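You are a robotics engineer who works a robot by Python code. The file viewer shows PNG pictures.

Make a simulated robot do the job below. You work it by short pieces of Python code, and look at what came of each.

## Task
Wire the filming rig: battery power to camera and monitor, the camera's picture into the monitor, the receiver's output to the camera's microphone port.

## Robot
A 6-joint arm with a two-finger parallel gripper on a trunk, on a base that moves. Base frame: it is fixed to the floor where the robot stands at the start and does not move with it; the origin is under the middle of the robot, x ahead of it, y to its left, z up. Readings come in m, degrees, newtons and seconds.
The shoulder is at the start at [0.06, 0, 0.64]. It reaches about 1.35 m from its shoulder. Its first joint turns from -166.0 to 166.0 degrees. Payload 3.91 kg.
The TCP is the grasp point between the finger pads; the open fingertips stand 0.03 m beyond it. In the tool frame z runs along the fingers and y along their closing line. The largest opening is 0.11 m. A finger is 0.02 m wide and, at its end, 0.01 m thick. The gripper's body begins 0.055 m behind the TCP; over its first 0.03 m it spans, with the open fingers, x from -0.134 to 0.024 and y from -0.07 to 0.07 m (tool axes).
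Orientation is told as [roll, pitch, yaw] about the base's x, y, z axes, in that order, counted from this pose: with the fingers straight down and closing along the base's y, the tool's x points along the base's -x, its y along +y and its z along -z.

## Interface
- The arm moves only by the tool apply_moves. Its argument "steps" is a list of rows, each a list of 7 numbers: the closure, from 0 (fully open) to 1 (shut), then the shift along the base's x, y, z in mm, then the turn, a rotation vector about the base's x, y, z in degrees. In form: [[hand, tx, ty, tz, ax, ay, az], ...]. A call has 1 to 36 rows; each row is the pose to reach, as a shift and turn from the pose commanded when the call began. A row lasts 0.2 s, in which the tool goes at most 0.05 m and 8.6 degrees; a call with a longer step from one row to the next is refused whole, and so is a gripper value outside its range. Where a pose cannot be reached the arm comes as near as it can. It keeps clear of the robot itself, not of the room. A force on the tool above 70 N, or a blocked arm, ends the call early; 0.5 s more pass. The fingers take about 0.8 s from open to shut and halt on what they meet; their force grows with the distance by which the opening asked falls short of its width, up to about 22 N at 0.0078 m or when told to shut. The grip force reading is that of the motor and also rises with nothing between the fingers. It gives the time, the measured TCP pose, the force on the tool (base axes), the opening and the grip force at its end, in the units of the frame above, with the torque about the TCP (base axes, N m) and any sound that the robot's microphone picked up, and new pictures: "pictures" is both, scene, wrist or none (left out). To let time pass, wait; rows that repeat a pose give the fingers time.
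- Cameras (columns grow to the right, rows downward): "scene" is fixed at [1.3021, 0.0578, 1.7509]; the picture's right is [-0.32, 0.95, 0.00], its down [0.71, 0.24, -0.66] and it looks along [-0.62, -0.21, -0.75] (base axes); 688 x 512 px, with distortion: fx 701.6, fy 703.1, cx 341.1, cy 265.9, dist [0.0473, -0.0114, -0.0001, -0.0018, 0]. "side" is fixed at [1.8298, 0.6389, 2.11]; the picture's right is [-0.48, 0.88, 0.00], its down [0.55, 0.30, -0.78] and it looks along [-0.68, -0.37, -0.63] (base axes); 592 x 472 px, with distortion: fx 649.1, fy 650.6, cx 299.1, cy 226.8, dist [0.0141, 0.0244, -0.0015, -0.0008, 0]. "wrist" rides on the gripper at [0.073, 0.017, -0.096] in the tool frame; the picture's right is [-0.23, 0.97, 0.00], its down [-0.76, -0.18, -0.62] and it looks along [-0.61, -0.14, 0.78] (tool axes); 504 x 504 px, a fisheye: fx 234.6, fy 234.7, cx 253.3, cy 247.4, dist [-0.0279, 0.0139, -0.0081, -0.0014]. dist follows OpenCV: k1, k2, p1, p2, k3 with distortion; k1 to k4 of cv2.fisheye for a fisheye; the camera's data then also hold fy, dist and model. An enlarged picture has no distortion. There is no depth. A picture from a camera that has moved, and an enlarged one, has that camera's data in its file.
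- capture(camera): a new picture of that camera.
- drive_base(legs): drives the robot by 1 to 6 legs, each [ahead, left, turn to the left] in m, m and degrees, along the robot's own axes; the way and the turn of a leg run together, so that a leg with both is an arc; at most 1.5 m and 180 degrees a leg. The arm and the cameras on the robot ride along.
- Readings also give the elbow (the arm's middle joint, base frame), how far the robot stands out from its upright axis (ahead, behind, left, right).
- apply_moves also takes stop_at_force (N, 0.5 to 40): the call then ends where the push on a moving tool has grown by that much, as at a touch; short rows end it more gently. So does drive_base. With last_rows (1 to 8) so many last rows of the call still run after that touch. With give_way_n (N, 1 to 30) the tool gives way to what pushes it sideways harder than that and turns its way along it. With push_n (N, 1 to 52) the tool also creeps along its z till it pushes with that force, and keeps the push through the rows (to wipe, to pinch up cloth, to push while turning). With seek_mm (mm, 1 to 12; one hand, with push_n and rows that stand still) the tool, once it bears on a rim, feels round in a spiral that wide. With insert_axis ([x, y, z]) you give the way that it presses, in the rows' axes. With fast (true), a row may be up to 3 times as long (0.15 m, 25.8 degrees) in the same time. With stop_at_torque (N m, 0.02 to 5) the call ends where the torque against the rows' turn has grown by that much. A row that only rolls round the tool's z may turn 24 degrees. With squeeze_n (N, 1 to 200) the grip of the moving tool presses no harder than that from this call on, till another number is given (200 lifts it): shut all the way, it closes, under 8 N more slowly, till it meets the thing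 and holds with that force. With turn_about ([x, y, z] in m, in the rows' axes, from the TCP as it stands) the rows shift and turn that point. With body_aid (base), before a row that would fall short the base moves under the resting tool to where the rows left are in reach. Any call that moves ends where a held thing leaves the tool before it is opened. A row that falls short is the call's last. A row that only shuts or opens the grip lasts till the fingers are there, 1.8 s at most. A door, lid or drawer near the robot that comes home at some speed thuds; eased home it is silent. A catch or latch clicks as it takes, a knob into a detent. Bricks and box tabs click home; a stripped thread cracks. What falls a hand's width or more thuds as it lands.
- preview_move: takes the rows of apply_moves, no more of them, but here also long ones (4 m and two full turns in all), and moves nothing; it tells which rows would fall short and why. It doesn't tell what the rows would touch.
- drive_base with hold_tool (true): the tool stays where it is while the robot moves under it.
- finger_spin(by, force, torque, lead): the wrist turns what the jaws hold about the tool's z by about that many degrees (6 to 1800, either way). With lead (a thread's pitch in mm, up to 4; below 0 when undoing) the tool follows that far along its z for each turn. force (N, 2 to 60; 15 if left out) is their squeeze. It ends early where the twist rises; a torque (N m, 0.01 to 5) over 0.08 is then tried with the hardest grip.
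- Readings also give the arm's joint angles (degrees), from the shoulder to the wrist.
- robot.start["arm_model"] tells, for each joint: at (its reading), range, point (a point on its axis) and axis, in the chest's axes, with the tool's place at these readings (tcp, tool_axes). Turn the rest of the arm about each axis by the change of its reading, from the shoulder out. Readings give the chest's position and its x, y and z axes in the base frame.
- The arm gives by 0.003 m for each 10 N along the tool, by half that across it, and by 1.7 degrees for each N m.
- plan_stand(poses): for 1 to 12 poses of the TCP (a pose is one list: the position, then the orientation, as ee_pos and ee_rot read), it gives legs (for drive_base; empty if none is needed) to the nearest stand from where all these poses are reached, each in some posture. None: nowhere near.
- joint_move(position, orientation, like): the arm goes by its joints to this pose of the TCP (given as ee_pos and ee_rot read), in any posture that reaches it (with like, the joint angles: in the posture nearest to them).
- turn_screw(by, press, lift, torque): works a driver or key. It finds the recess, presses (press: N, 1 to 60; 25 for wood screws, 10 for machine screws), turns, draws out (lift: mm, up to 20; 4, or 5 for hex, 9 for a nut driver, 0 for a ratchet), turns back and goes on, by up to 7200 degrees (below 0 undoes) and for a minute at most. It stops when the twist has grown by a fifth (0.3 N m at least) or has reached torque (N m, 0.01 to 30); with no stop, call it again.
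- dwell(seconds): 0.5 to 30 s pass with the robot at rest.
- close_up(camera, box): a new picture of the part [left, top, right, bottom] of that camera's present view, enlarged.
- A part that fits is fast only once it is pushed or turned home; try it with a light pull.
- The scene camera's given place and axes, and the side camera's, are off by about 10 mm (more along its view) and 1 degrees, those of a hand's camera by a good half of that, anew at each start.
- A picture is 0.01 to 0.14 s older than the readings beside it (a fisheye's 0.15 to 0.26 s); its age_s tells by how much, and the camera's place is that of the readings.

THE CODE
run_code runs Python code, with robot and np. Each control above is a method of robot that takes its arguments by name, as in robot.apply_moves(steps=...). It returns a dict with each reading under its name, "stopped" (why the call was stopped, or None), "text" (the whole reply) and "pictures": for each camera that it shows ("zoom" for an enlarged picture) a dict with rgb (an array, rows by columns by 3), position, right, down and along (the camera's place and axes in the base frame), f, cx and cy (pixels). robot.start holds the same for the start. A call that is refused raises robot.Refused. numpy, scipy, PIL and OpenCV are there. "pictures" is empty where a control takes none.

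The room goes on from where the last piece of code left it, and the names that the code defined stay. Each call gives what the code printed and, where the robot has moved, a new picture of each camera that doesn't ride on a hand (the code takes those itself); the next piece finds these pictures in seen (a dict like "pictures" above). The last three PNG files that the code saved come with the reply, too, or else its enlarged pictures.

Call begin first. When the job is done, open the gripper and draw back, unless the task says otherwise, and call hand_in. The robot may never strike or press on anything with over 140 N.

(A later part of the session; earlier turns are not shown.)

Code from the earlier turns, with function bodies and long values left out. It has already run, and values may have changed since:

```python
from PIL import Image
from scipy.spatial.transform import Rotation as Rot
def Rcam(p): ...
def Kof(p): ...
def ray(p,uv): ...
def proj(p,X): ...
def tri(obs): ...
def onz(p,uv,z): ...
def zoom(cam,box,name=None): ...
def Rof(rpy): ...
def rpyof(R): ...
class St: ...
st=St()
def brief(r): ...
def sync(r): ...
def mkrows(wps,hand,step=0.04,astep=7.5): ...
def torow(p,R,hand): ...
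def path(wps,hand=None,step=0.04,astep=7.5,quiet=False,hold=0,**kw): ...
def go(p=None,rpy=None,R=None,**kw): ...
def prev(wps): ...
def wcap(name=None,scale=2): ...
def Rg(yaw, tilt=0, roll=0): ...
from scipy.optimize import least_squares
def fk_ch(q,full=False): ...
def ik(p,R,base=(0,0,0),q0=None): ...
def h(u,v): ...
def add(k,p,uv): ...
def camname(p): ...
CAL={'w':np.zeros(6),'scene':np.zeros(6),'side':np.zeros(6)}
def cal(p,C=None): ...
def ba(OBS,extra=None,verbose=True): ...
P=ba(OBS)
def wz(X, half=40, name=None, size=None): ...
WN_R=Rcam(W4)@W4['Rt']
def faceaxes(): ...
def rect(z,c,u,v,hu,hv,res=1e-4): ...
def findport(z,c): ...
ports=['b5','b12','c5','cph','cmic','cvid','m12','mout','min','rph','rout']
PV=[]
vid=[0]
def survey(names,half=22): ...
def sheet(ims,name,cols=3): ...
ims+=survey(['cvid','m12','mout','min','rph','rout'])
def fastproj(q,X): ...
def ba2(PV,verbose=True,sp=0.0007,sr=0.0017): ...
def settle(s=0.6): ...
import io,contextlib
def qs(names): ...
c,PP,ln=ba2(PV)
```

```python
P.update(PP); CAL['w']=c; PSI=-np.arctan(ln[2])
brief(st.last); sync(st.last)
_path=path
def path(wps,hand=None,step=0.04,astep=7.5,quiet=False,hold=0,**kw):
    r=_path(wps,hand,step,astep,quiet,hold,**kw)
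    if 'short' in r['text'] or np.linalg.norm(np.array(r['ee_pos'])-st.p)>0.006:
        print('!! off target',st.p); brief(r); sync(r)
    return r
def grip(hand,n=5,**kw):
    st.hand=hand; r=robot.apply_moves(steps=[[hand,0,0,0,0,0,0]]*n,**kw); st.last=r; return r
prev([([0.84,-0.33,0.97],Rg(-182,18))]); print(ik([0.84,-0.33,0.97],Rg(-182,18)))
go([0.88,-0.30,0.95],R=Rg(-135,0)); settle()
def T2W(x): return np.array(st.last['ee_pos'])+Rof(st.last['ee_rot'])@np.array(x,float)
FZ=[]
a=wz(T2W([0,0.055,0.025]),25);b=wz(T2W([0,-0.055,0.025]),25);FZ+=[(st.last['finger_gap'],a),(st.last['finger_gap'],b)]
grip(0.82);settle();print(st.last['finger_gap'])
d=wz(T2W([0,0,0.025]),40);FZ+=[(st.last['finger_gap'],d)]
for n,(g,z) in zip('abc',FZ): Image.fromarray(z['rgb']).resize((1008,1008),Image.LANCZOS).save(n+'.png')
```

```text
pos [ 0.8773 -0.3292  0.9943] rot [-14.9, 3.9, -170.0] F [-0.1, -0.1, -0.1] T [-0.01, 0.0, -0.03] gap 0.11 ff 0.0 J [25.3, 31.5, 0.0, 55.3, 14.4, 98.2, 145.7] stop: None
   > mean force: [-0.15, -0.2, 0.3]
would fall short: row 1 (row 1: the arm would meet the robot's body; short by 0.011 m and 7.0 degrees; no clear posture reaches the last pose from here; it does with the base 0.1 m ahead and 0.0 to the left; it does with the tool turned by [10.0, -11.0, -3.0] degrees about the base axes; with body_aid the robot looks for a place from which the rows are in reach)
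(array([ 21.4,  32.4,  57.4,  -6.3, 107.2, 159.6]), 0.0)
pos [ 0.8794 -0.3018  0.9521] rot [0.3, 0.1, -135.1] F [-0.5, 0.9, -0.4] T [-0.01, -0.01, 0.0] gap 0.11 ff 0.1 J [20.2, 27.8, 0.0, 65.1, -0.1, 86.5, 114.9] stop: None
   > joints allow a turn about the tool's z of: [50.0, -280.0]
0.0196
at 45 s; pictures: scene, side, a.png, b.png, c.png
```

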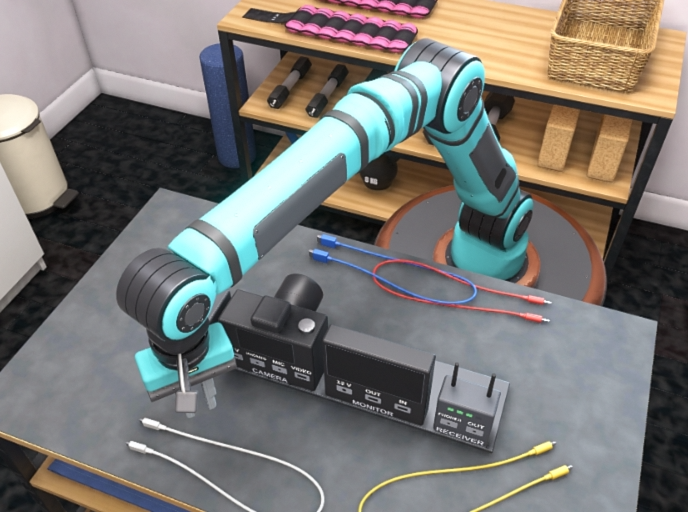

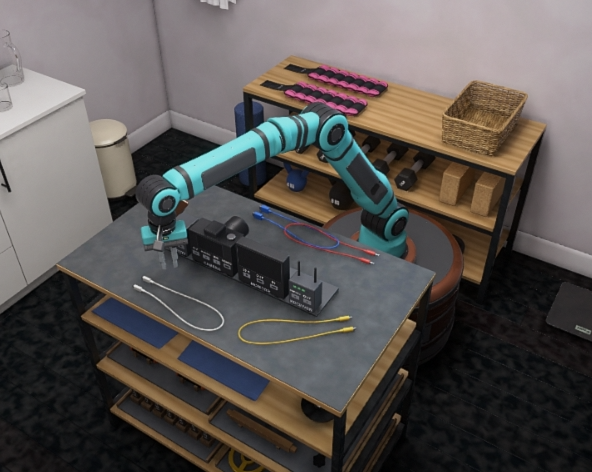

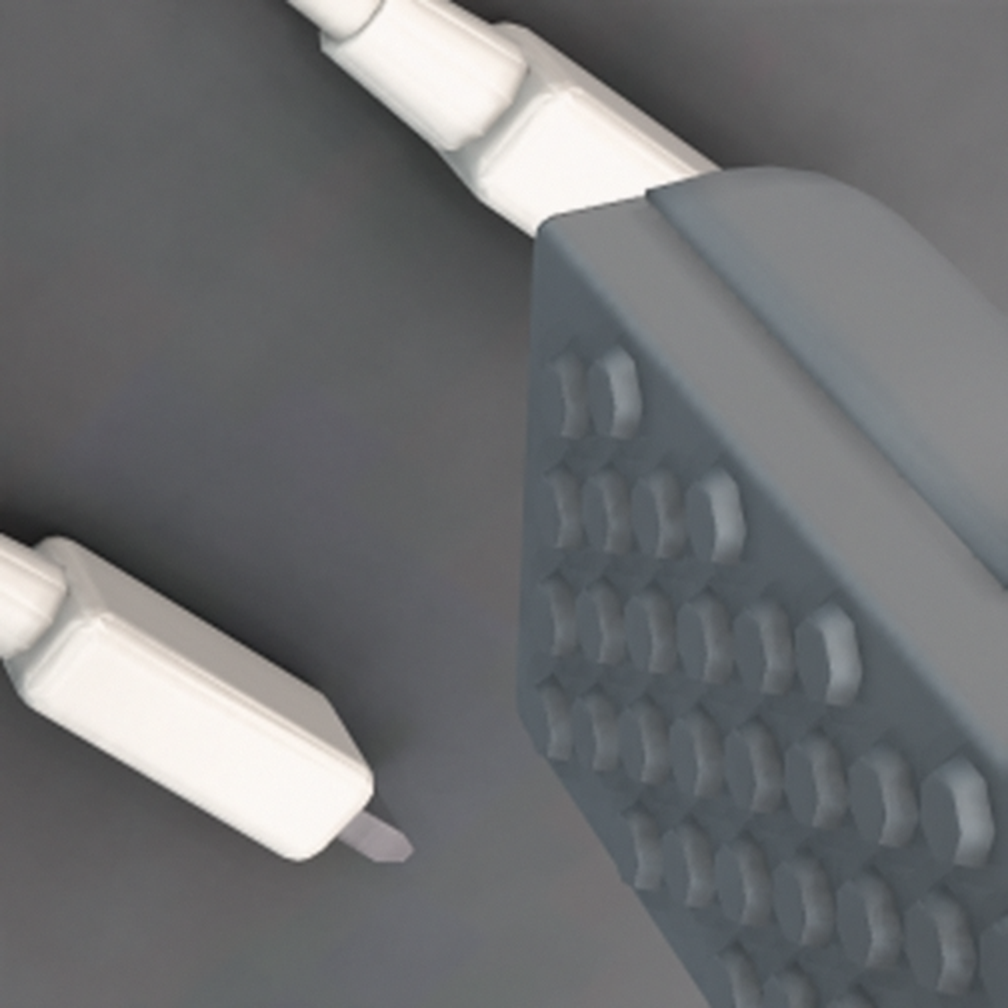

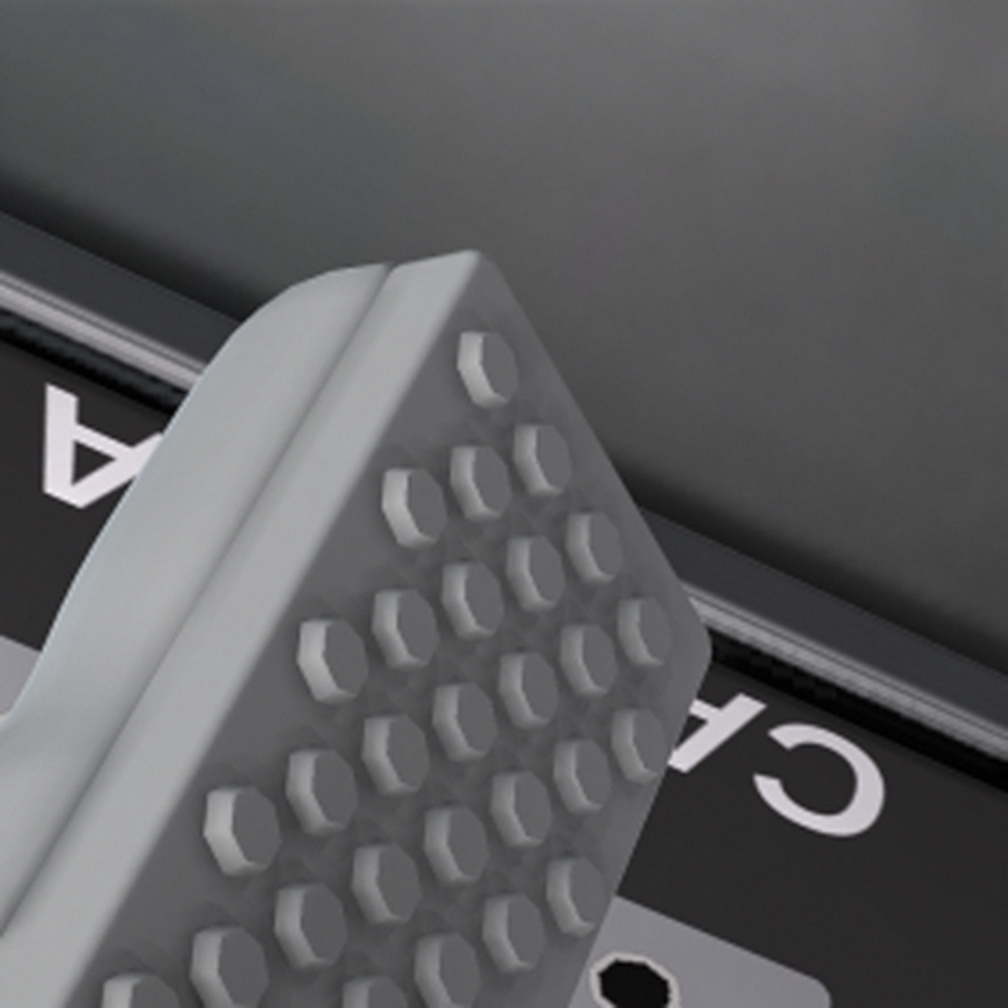

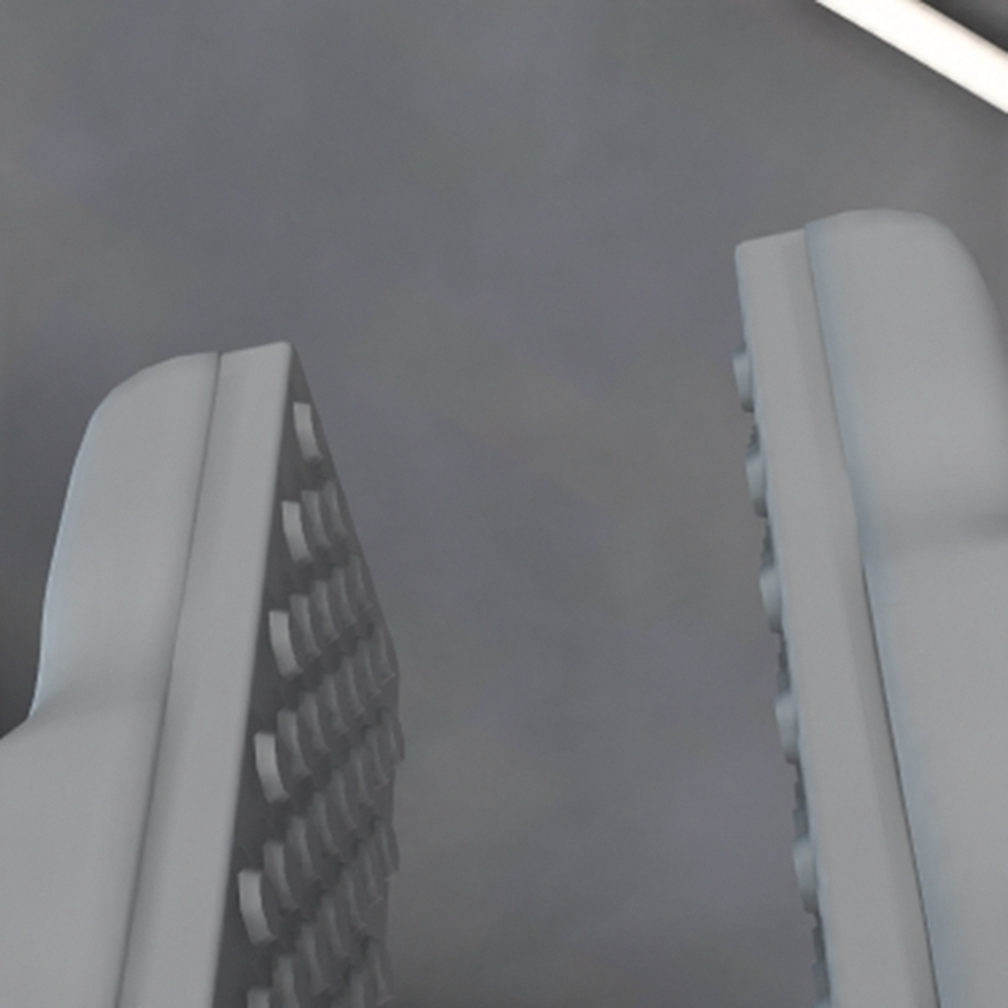

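```python
def toolray(z,uv):
    o,d=ray(cal(z),uv); Rz=Rcam(z).T@WN_R   # tool orientation as implied by the picture's axes
    return WN_p0+CAL['w'][:3], Rz.T@d
WN_p0=np.array([0.073,0.017,-0.096])
WN_R=np.mean([Rcam(z)@z['Rt'] for _,z,_ in PV],0);u_,s_,v_=np.linalg.svd(WN_R);WN_R=u_@v_
WN_p0=np.mean([z['Rt'].T@(z['position']-z['tcp']) for _,z,_ in PV],0);print(WN_p0,WN_R)
obs=[(FZ[0][1],h(540,222),0.055),(FZ[1][1],h(480,249),-0.055),(FZ[2][1],h(737,245),0.0098),(FZ[2][1],h(291,341),-0.0098)]
def f(x):
    r=[]
    for z,uv,y in obs:
        o,d=toolray(z,uv); X=np.array([x[0],x[1]+y+np.sign(y)*x[3],x[2]]); r+=list(np.cross(X-o,d))
    return np.array(r)*1000
s=least_squares(f,[0.01,0,0.03,0]);print('rear tip corner x, ycentre, z, pad offset',s.x*1000,s.fun)
for z,uv,y in [(FZ[0][1],h(518,712),0.055+s.x[3]+s.x[1]),(FZ[1][1],h(712,645),-0.055-s.x[3]+s.x[1])]:
    o,d=toolray(z,uv);print('front corner',(o+d*(y-o[1])/d[1])*1000)
grip(0.0)
go([0.897,-0.44,0.92],R=Rg(-90,0),quiet=True);settle()
P['w1'][2]=P['w2'][2]=0.83
A1=wz(P['w1']*.5+P['w2']*.5,55,'a.png')
go([0.897,-0.33,0.89],R=Rg(-90,0),quiet=True);settle()
A2=wz(P['w1']*.5+P['w2']*.5,45,'b.png')
```

```text
[ 0.0718  0.0176 -0.0953] [[-0.2273  0.9738 -0.0006]
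 [-0.7613 -0.1781 -0.6234]
 [-0.6072 -0.1412  0.7819]]
rear tip corner x, ycentre, z, pad offset [ 8.8428  2.2969 28.9658  0.7003] [ 0.0137 -0.1026  0.0431  0.0056  0.1     0.0631 -0.0267 -0.0325 -0.015  -0.0293  0.026  -0.0095]
front corner [-10.5648  57.9972  29.3027]
front corner [-10.299  -53.4034  29.0789]
at 51 s; pictures: scene, side, a.png, b.png
```

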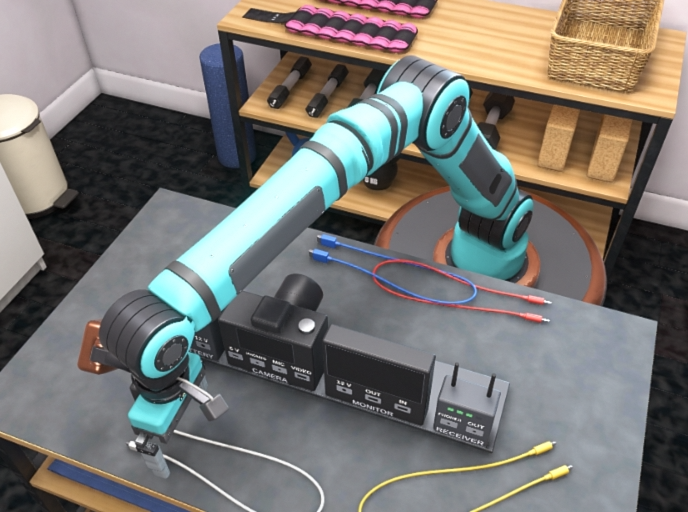

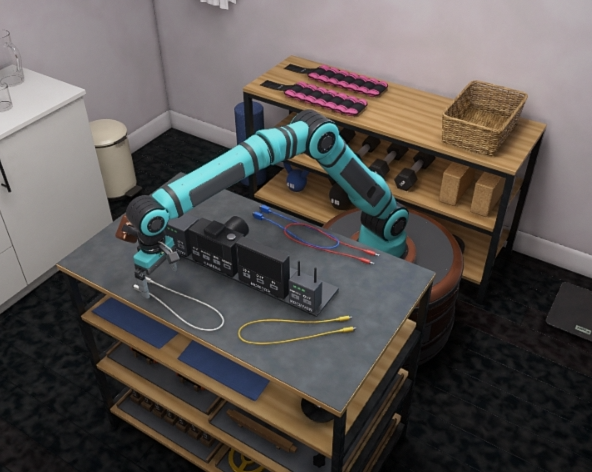

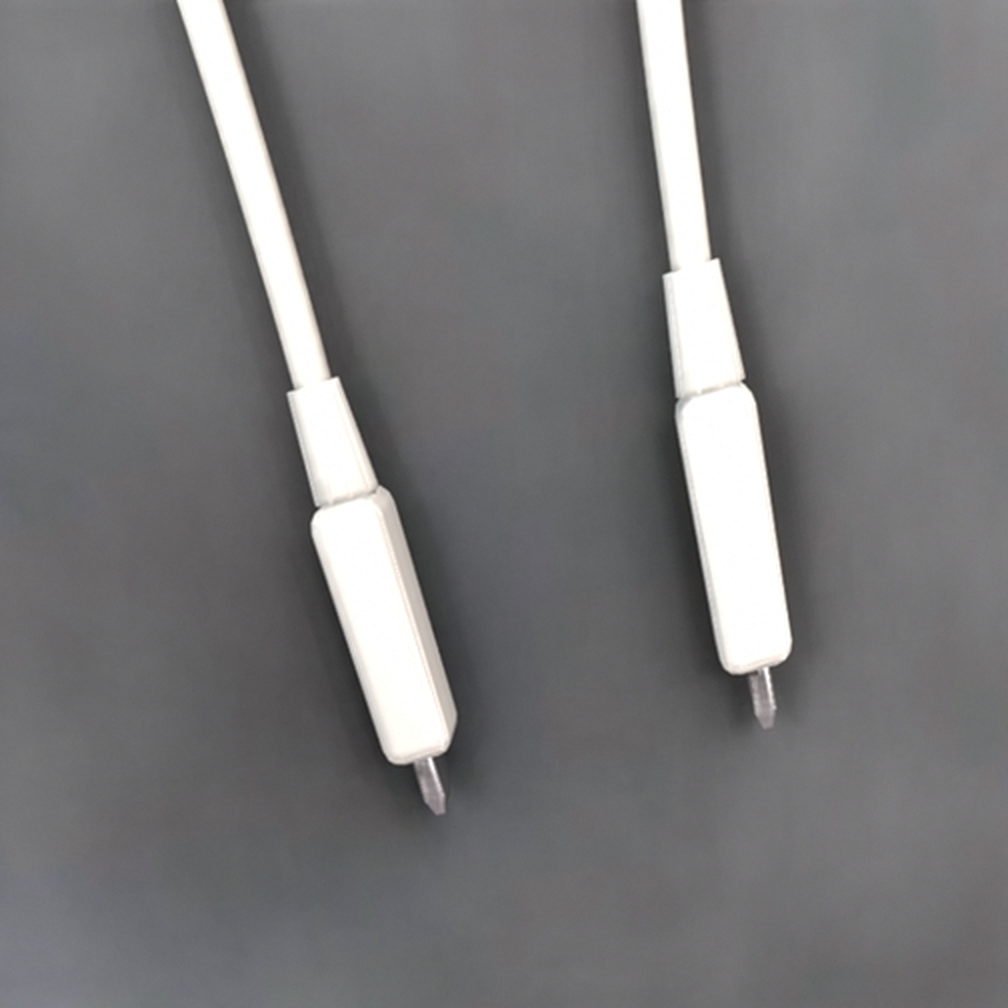

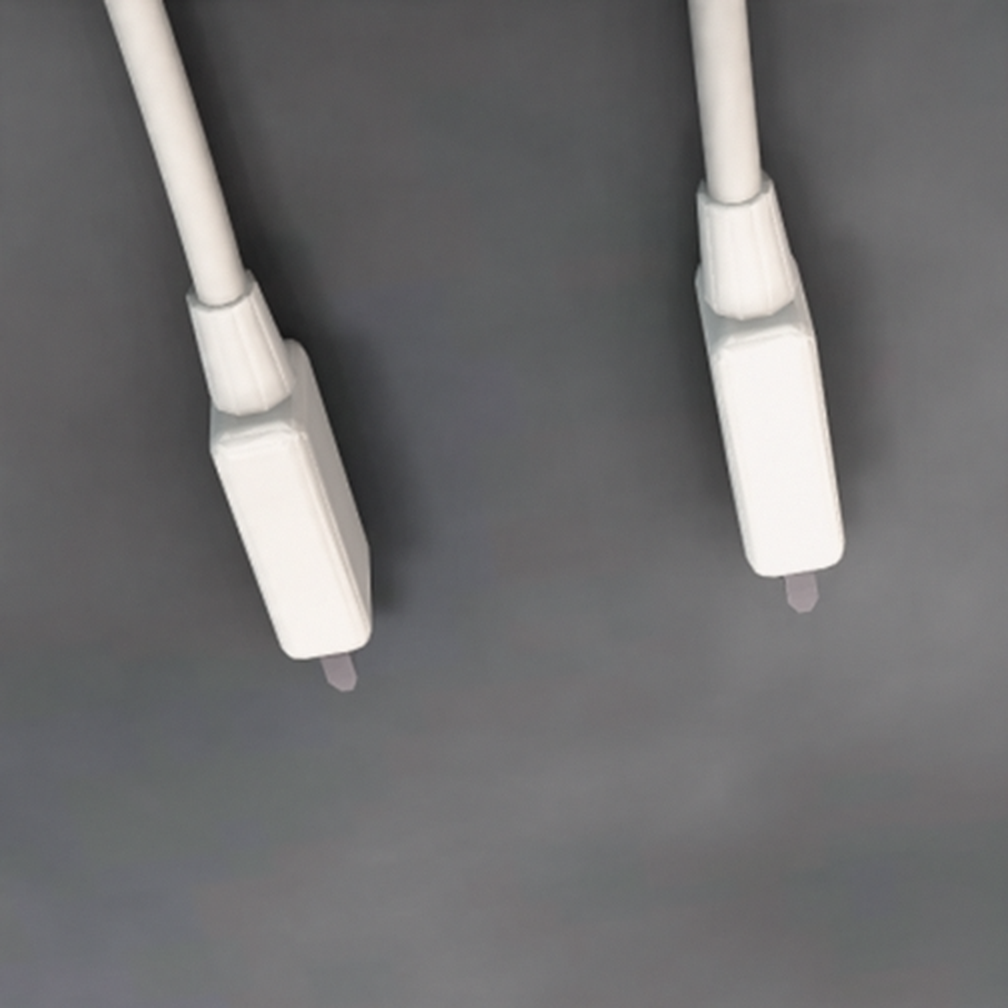

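```python
CFIX=CAL['w'][:3]+np.array([0.0008,-0.0023,0.0005]); print(CFIX,WN_p0+CFIX)
import inspect
def ba2(PV,verbose=True,sp=0.0007,sr=0.0012):
    ks=sorted(set(k for k,_,_ in PV),key=lambda k:(ports.index(k) if k in ports else 99,k)); vs=sorted(set(z['vid'] for _,z,_ in PV))
    G={}
    for k,z,uv in PV:
        g=G.setdefault(z['vid'],dict(z=z,R=Rcam(z),ii=[],n=[])); g['ii'].append(ks.index(k)); g['n'].append([(uv[0]-z['cx'])/z['f'],(uv[1]-z['cy'])/z['f']])
    pi=[i for i,k in enumerate(ks) if k in ports]
    def f(x):
        c=x[:6];X=x[9:9+3*len(ks)].reshape(-1,3);E=x[9+3*len(ks):].reshape(-1,6);res=[]
        Rc=Rot.from_rotvec(c[3:]).as_matrix()
        for v,e in zip(vs,E):
            g=G[v];Rt=g['z']['Rt'];pos=g['z']['position']+Rt@c[:3]+e[:3]
            R=g['R']@(Rot.from_rotvec(e[3:]).as_matrix()@Rt@Rc@Rt.T).T
            cc=(X[g['ii']]-pos)@R.T; r=(cc[:,:2]/cc[:,2:]-np.array(g['n']))
            res.append(r.ravel()/0.0003)
        dc=c[:3]-CF0-np.cross(c[3:]-CR0,WN_p0+CF0-np.array([0,0,0.029]))
        res+=[dc/.0004,c[3:]/.01,E[:,:3].ravel()/sp,E[:,3:].ravel()/sr,(X[pi,2]-x[6])/.0002,(X[pi,0]-x[7]-x[8]*X[pi,1])/.0002]
        return np.concatenate(res)
    s=least_squares(f,np.r_[CAL['w'],0.877,0.767,0.038,np.array([P[k] for k in ks]).ravel(),np.zeros(6*len(vs))],loss='soft_l1',x_scale=0.001)
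    x=s.x
    print('w',x[:3]*1000,np.degrees(x[3:6]),x[6:9],np.degrees(x[8]))
    return x[:6],dict(zip(ks,x[9:9+3*len(ks)].reshape(-1,3))),x[6:9]
CF0=CFIX.copy();CR0=CAL['w'][3:].copy()
c,PP,ln=ba2(PV);P.update(PP); CAL['w']=c; PSI=-np.arctan(ln[2])
for k,v in PP.items(): print(k,v)
for nm,a,b in [('w1tip',(440,812),(345,690)),('w2tip',(768,727),(803,611)),('w1 top rear',(345,512),(256,440)),('w2 top rear',(716,398),(762,340)),('w1 top front',(417,757),(327,654)),('w2 top front',(757,665),(797,572))]:
    print(nm,*tri([(cal(A1),h(*a)),(cal(A2),h(*b))]))
path([([0.897,-0.33,1.07],Rg(-90,0)),([0.48,-0.30,1.07],Rg(-90,0)),([0.467,-0.32,0.93],Rg(-90,0))],quiet=True);settle()
P['bl1'][2]=P['bl2'][2]=0.83
B1=wz(P['bl1']*.5+P['bl2']*.5,55,'a.png')
go([0.467,-0.45,0.90],R=Rg(-90,0),quiet=True);settle()
B2=wz(P['bl1']*.5+P['bl2']*.5,45,'b.png')
```

```text
[-0.0017 -0.0029  0.0079] [ 0.0701  0.0147 -0.0874]
w [-1.681  -2.9256  7.9923] [-0.0125 -0.6259  0.2573] [0.8654 0.7662 0.0409] 2.345937237732507
b5 [ 0.7496 -0.4072  0.8654]
b12 [ 0.7511 -0.3702  0.8654]
c5 [ 0.7534 -0.3143  0.8654]
cph [ 0.7549 -0.2773  0.8654]
cmic [ 0.7564 -0.2403  0.8654]
cvid [ 0.7579 -0.2033  0.8654]
m12 [ 0.7607 -0.1359  0.8654]
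mout [ 0.7625 -0.0909  0.8654]
min [ 0.7644 -0.0459  0.8654]
rph [0.7671 0.0224 0.8654]
rout [0.7687 0.0593 0.8654]
w1tip [ 0.88   -0.4166  0.8318] [0.1, 0.1]
w2tip [ 0.919  -0.4165  0.8314] [0.1, 0.1]
w1 top rear [ 0.88   -0.3856  0.8334] [0.2, 0.2]
w2 top rear [ 0.9191 -0.385   0.8331] [0.0, 0.0]
w1 top front [ 0.8799 -0.4097  0.8339] [0.0, 0.0]
w2 top front [ 0.9188 -0.4094  0.8338] [0.1, 0.1]
at 58 s; pictures: scene, side, a.png, b.png
```

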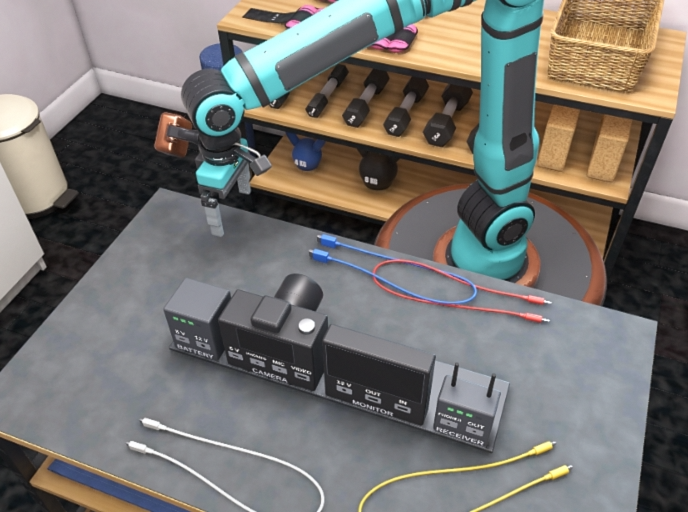

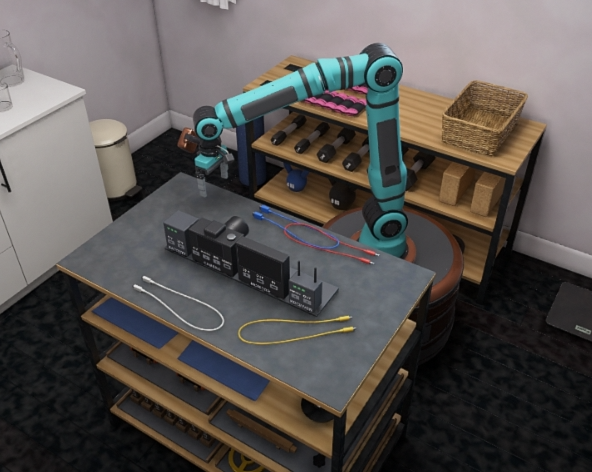

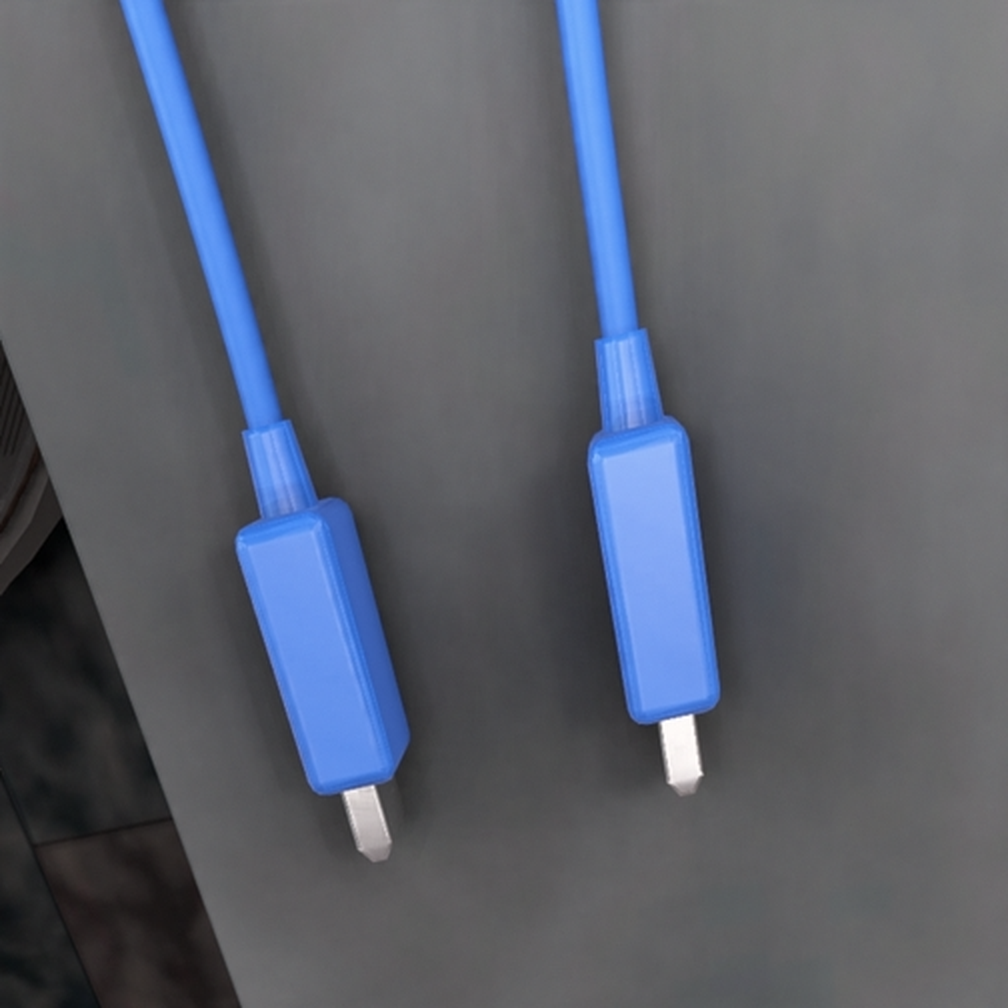

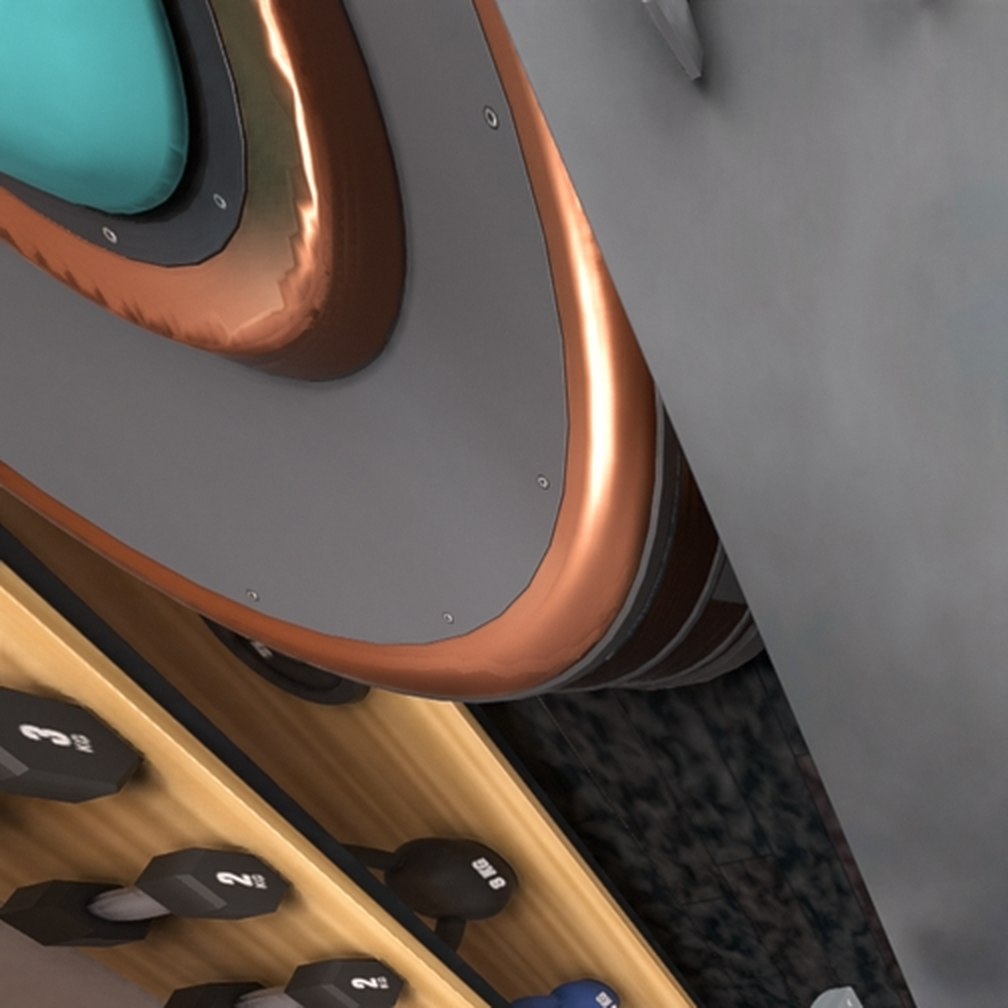

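```python
go([0.467,-0.20,0.90],R=Rg(-90,0),quiet=True);settle()
B2=wz(P['bl1']*.5+P['bl2']*.5,50,'a.png')
path([([0.467,-0.30,1.0],Rg(-90,0)),([0.45,-0.33,1.0],Rg(0,0)),([0.467,-0.36,1.0],Rg(90,0)),([0.467,-0.36,0.89],Rg(90,15))],quiet=True);settle()
B3=wz([0.447,-0.29,0.832],20,'b.png');B4=wz([0.486,-0.29,0.832],20,'c.png')
```

```text
at 68 s; pictures: scene, side, a.png, b.png, c.png
```

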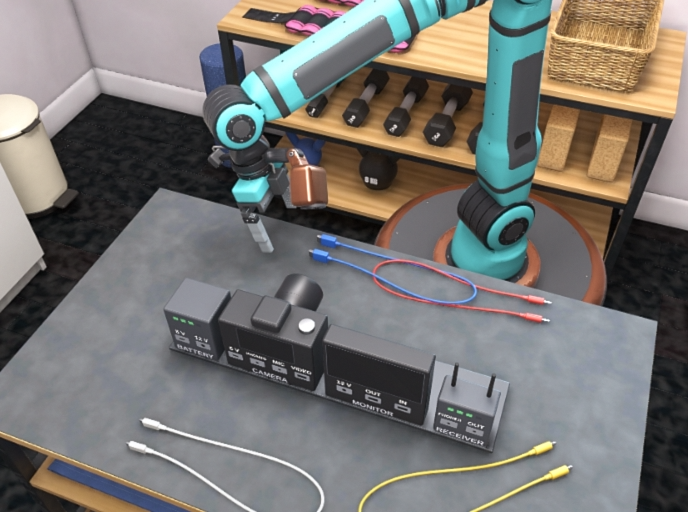

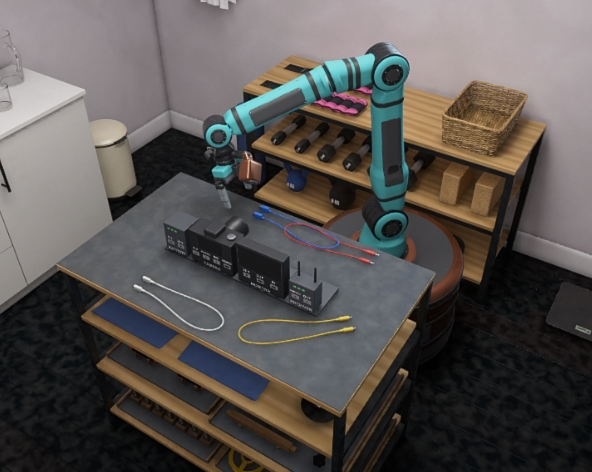

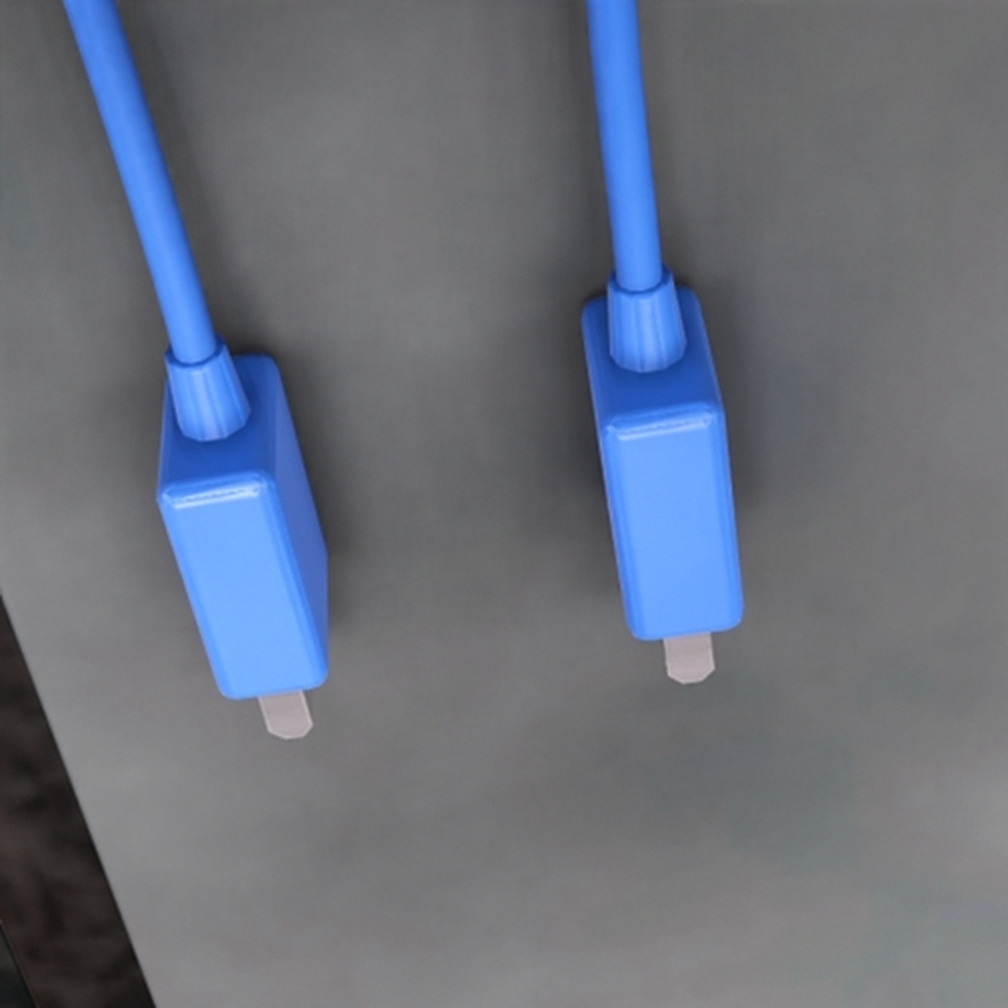

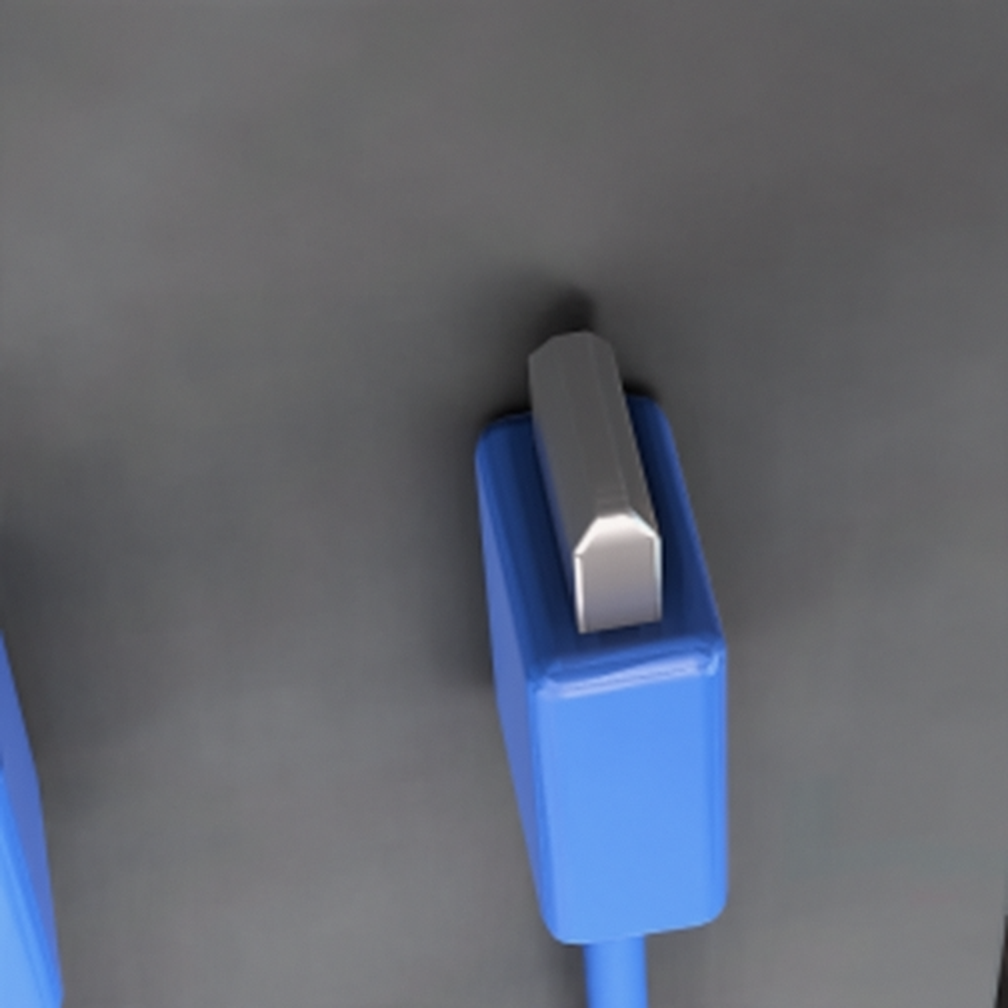

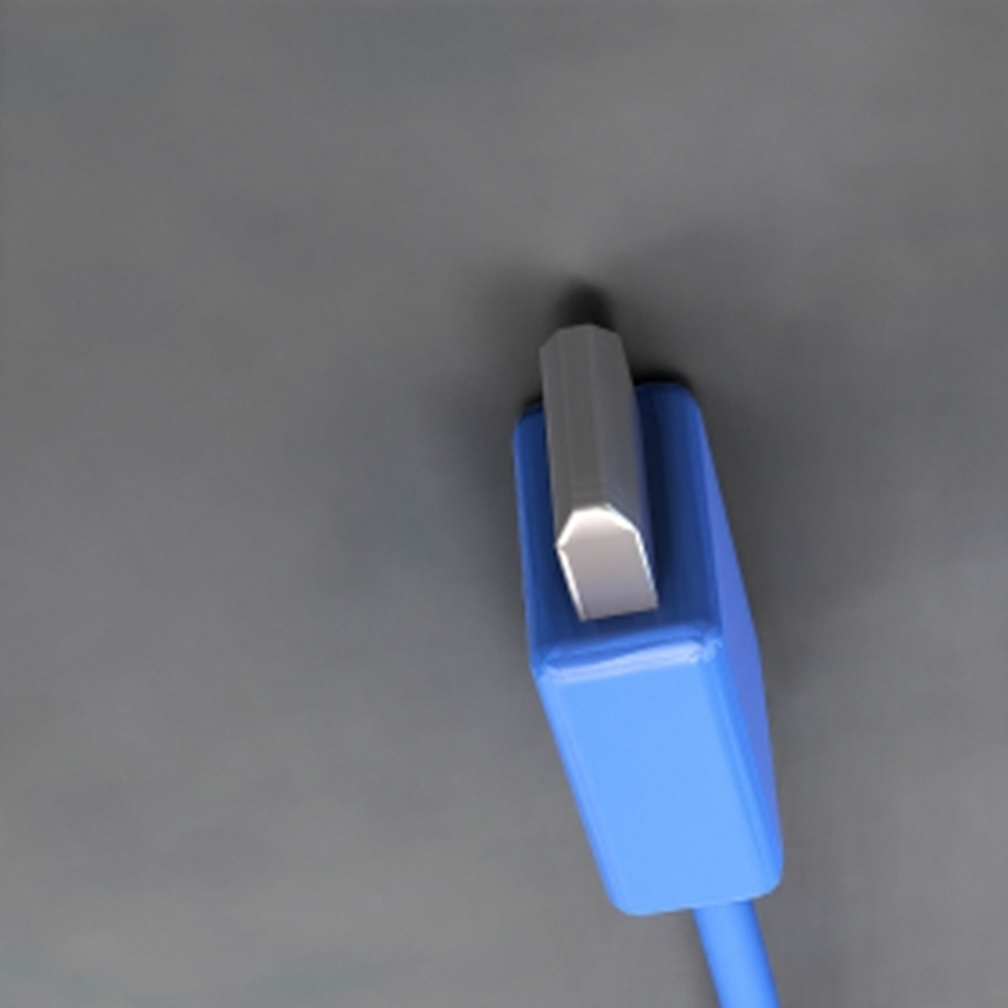

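```python
def T(*o): return tri([(cal(z),h(*uv)) for z,uv in o])
print('bl1 top rear',*T((B1,(282,532)),(B2,(216,495))));print('bl1 top front',*T((B1,(353,785)),(B2,(274,690)),(B3,(627,672))))
print('bl2 top rear',*T((B1,(638,437)),(B2,(662,425))));print('bl2 top front',*T((B1,(674,712)),(B2,(686,630)),(B4,(628,660))))
print('bl1 tip top',*T((B1,(377,856)),(B2,(291,737)),(B3,(617,515))));print('bl2 tip top',*T((B1,(686,790)),(B2,(691,683)),(B4,(594,507))))
def oz(z,uv,zz): return onz(cal(z),h(*uv),zz)
def onplane(z,uv,p0,n):
    o,d=ray(cal(z),h(*uv)); return o+d*np.dot(p0-o,n)/np.dot(d,n)
y0=T((B1,(353,785)),(B2,(274,690)),(B3,(627,672)))[0]
print('bl1 bottom front',onplane(B3,(510,415),y0,np.array([0,1,0])),onplane(B3,(645,396),y0,np.array([0,1,0])))
print('w',oz(B1,(592,500),y0[2]-.002),oz(B1,(692,490),y0[2]-.002))
print('white w',oz(A1,(684,480),0.832),oz(A1,(766,472),0.832))
path([([0.467,-0.36,1.0],Rg(90,0)),([0.49,0.06,0.98],Rg(90,0)),([0.49,0.06,0.90],Rg(90,0))],quiet=True);settle()
P['r1'][2]=P['r2'][2]=0.826
RD1=wz(P['r1']*.5+P['r2']*.5,55,'a.png')
go([0.49,0.16,0.90],quiet=True);settle()
RD2=wz(P['r1']*.5+P['r2']*.5,62,'b.png')
```

```text
bl1 top rear [ 0.4438 -0.2571  0.8407] [1.0, 1.0]
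bl1 top front [ 0.4422 -0.2842  0.8379] [1.0, 1.3, 0.7]
bl2 top rear [ 0.4832 -0.258   0.8414] [0.8, 0.8]
bl2 top front [ 0.4819 -0.2856  0.8379] [1.0, 1.2, 0.6]
bl1 tip top [ 0.4415 -0.2937  0.8348] [1.3, 1.6, 0.8]
bl2 tip top [ 0.4815 -0.2954  0.8349] [1.5, 1.5, 0.8]
bl1 bottom front [ 0.4456 -0.2842  0.8178] [ 0.438  -0.2842  0.8184]
w [ 0.4779 -0.2625  0.8359] [ 0.4888 -0.2642  0.8359]
white w [ 0.9145 -0.3911  0.832 ] [ 0.9228 -0.3924  0.832 ]
at 74 s; pictures: scene, side, a.png, b.png
```

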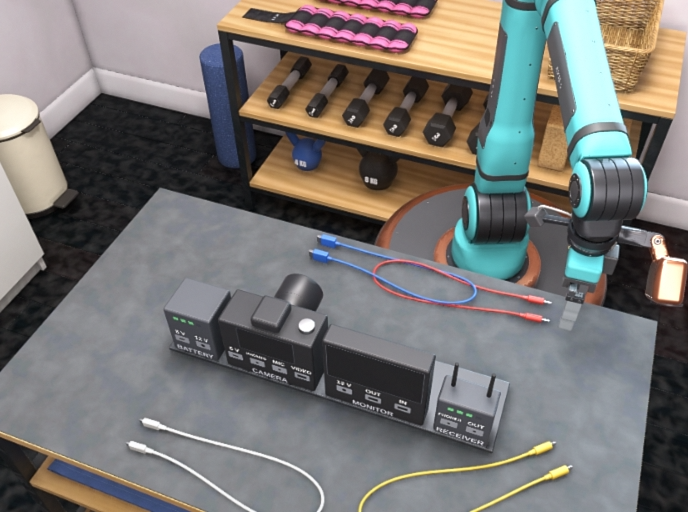

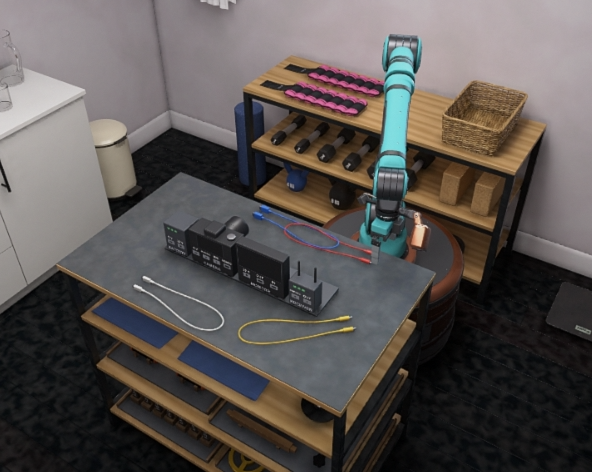

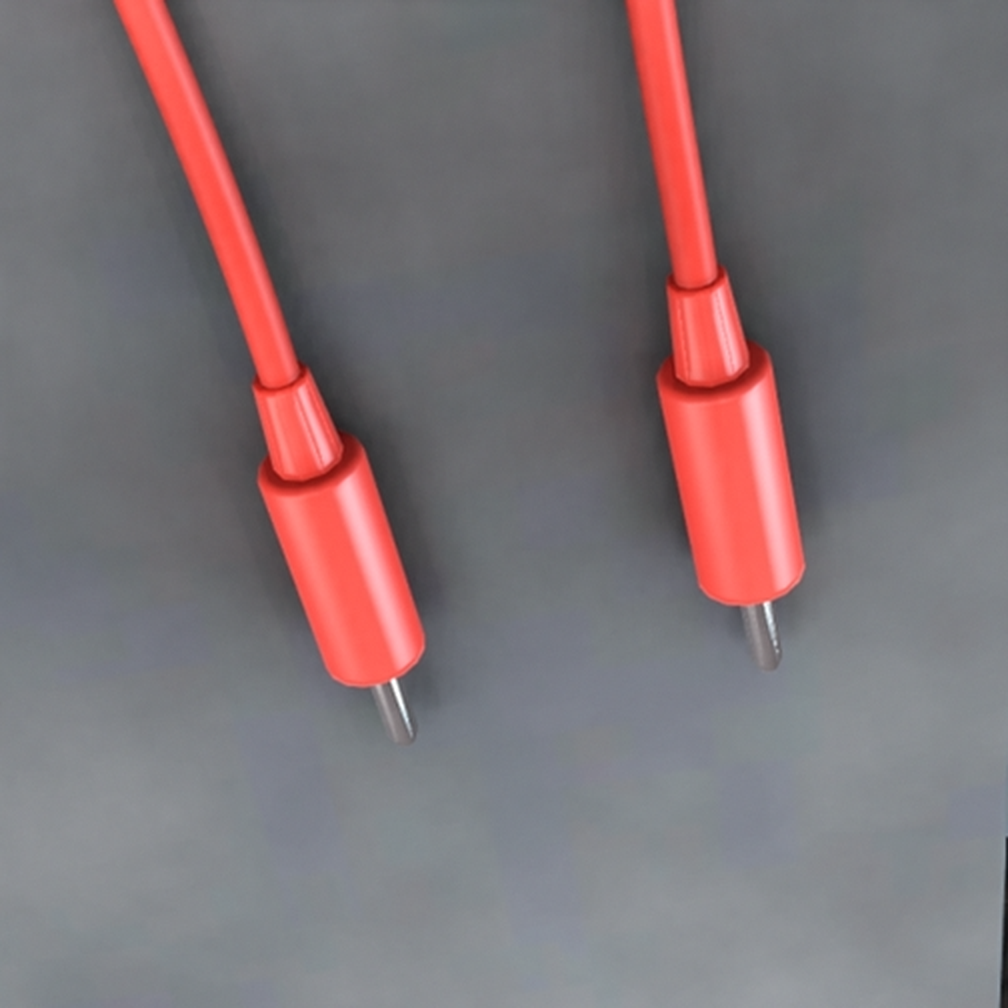

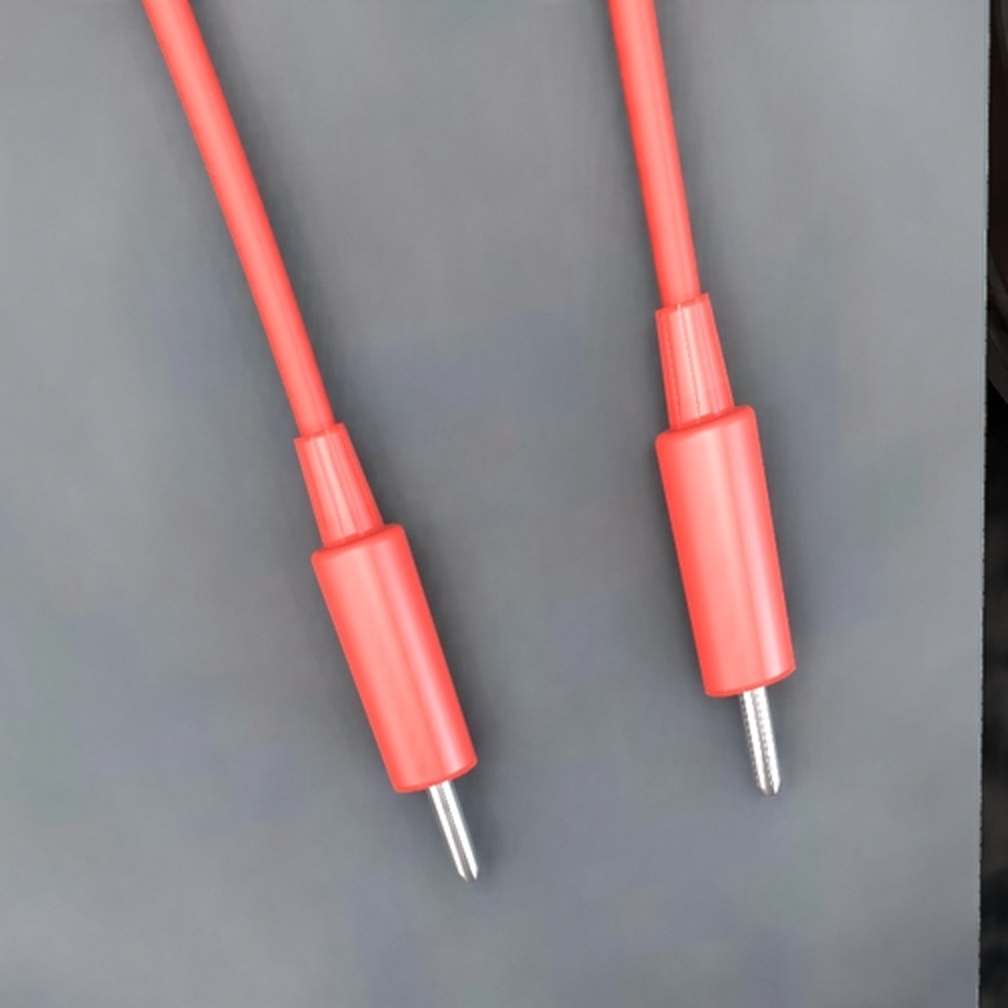

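```python
for nm,a,b in [('r2 tip',(404,738),(470,877)),('r1 tip',(768,664),(770,792)),('r2 relief',(281,377),(319,430)),('r1 relief',(695,279),(682,302))]:
    print(nm,*T((RD1,a),(RD2,b)))
print(oz(RD2,(660,470),.825),oz(RD2,(760,455),.825),oz(RD2,(706,690),.825),oz(RD2,(794,666),.825),oz(RD2,(657,438),.825),oz(RD2,(754,412),.825))
go([0.56,0.20,0.865],hand=0.8,quiet=True);settle()
r=go([0.56,0.20,0.84],step=0.002,stop_at_force=3)
r=settle();brief(r)
go([0.56,0.20,1.06],quiet=True,hand=0)
path([([0.76,0.17,1.06],Rg(90,0)),([0.775,0.20,0.90],Rg(110,0))],quiet=True);settle()
P['y1'][2]=P['y2'][2]=0.826
Y1=wz(P['y1']*.5+P['y2']*.5,60,'a.png')
```

```text
r2 tip [0.5055 0.1377 0.8259] [0.1, 0.1]
r1 tip [0.4655 0.1363 0.8261] [0.2, 0.2]
r2 relief [0.5068 0.0883 0.827 ] [0.0, 0.0]
r1 relief [0.4672 0.087  0.8271] [0.2, 0.2]
[0.472  0.1004 0.825 ] [0.461  0.1016 0.825 ] [0.471  0.1232 0.825 ] [0.4602 0.1231 0.825 ] [0.4717 0.0975 0.825 ] [0.4611 0.0977 0.825 ]
pos [0.5597 0.1989 0.8499] rot [0.0, 0.3, 90.0] F [0.3, 0.7, 1.7] T [0.0, -0.04, -0.01] gap 0.0229 ff 0.0 J [-21.9, -2.9, 0.0, 116.5, -0.2, 66.3, -68.0] stop: stopped in row 11: the force on the tool changed by as much as was asked; the commanded pose now lies on the row's line, as far along as the tool got
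   > joints allow a turn about the tool's z of: [240.0, -100.0]
   > stopped in row 11: the force on the tool changed by as much as was asked; the commanded pose now lies on the row's line, as far along as the tool got
pos [0.5599 0.1985 0.8499] rot [0.0, 0.3, 90.0] F [-0.1, 0.4, 1.0] T [0.05, -0.03, 0.02] gap 0.0228 ff 0.1 J [-21.8, -2.9, 0.0, 116.5, -0.2, 66.3, -68.1] stop: None
   > mean force: [0.41, -0.06, 1.04]
at 85 s; pictures: scene, side, a.png
```

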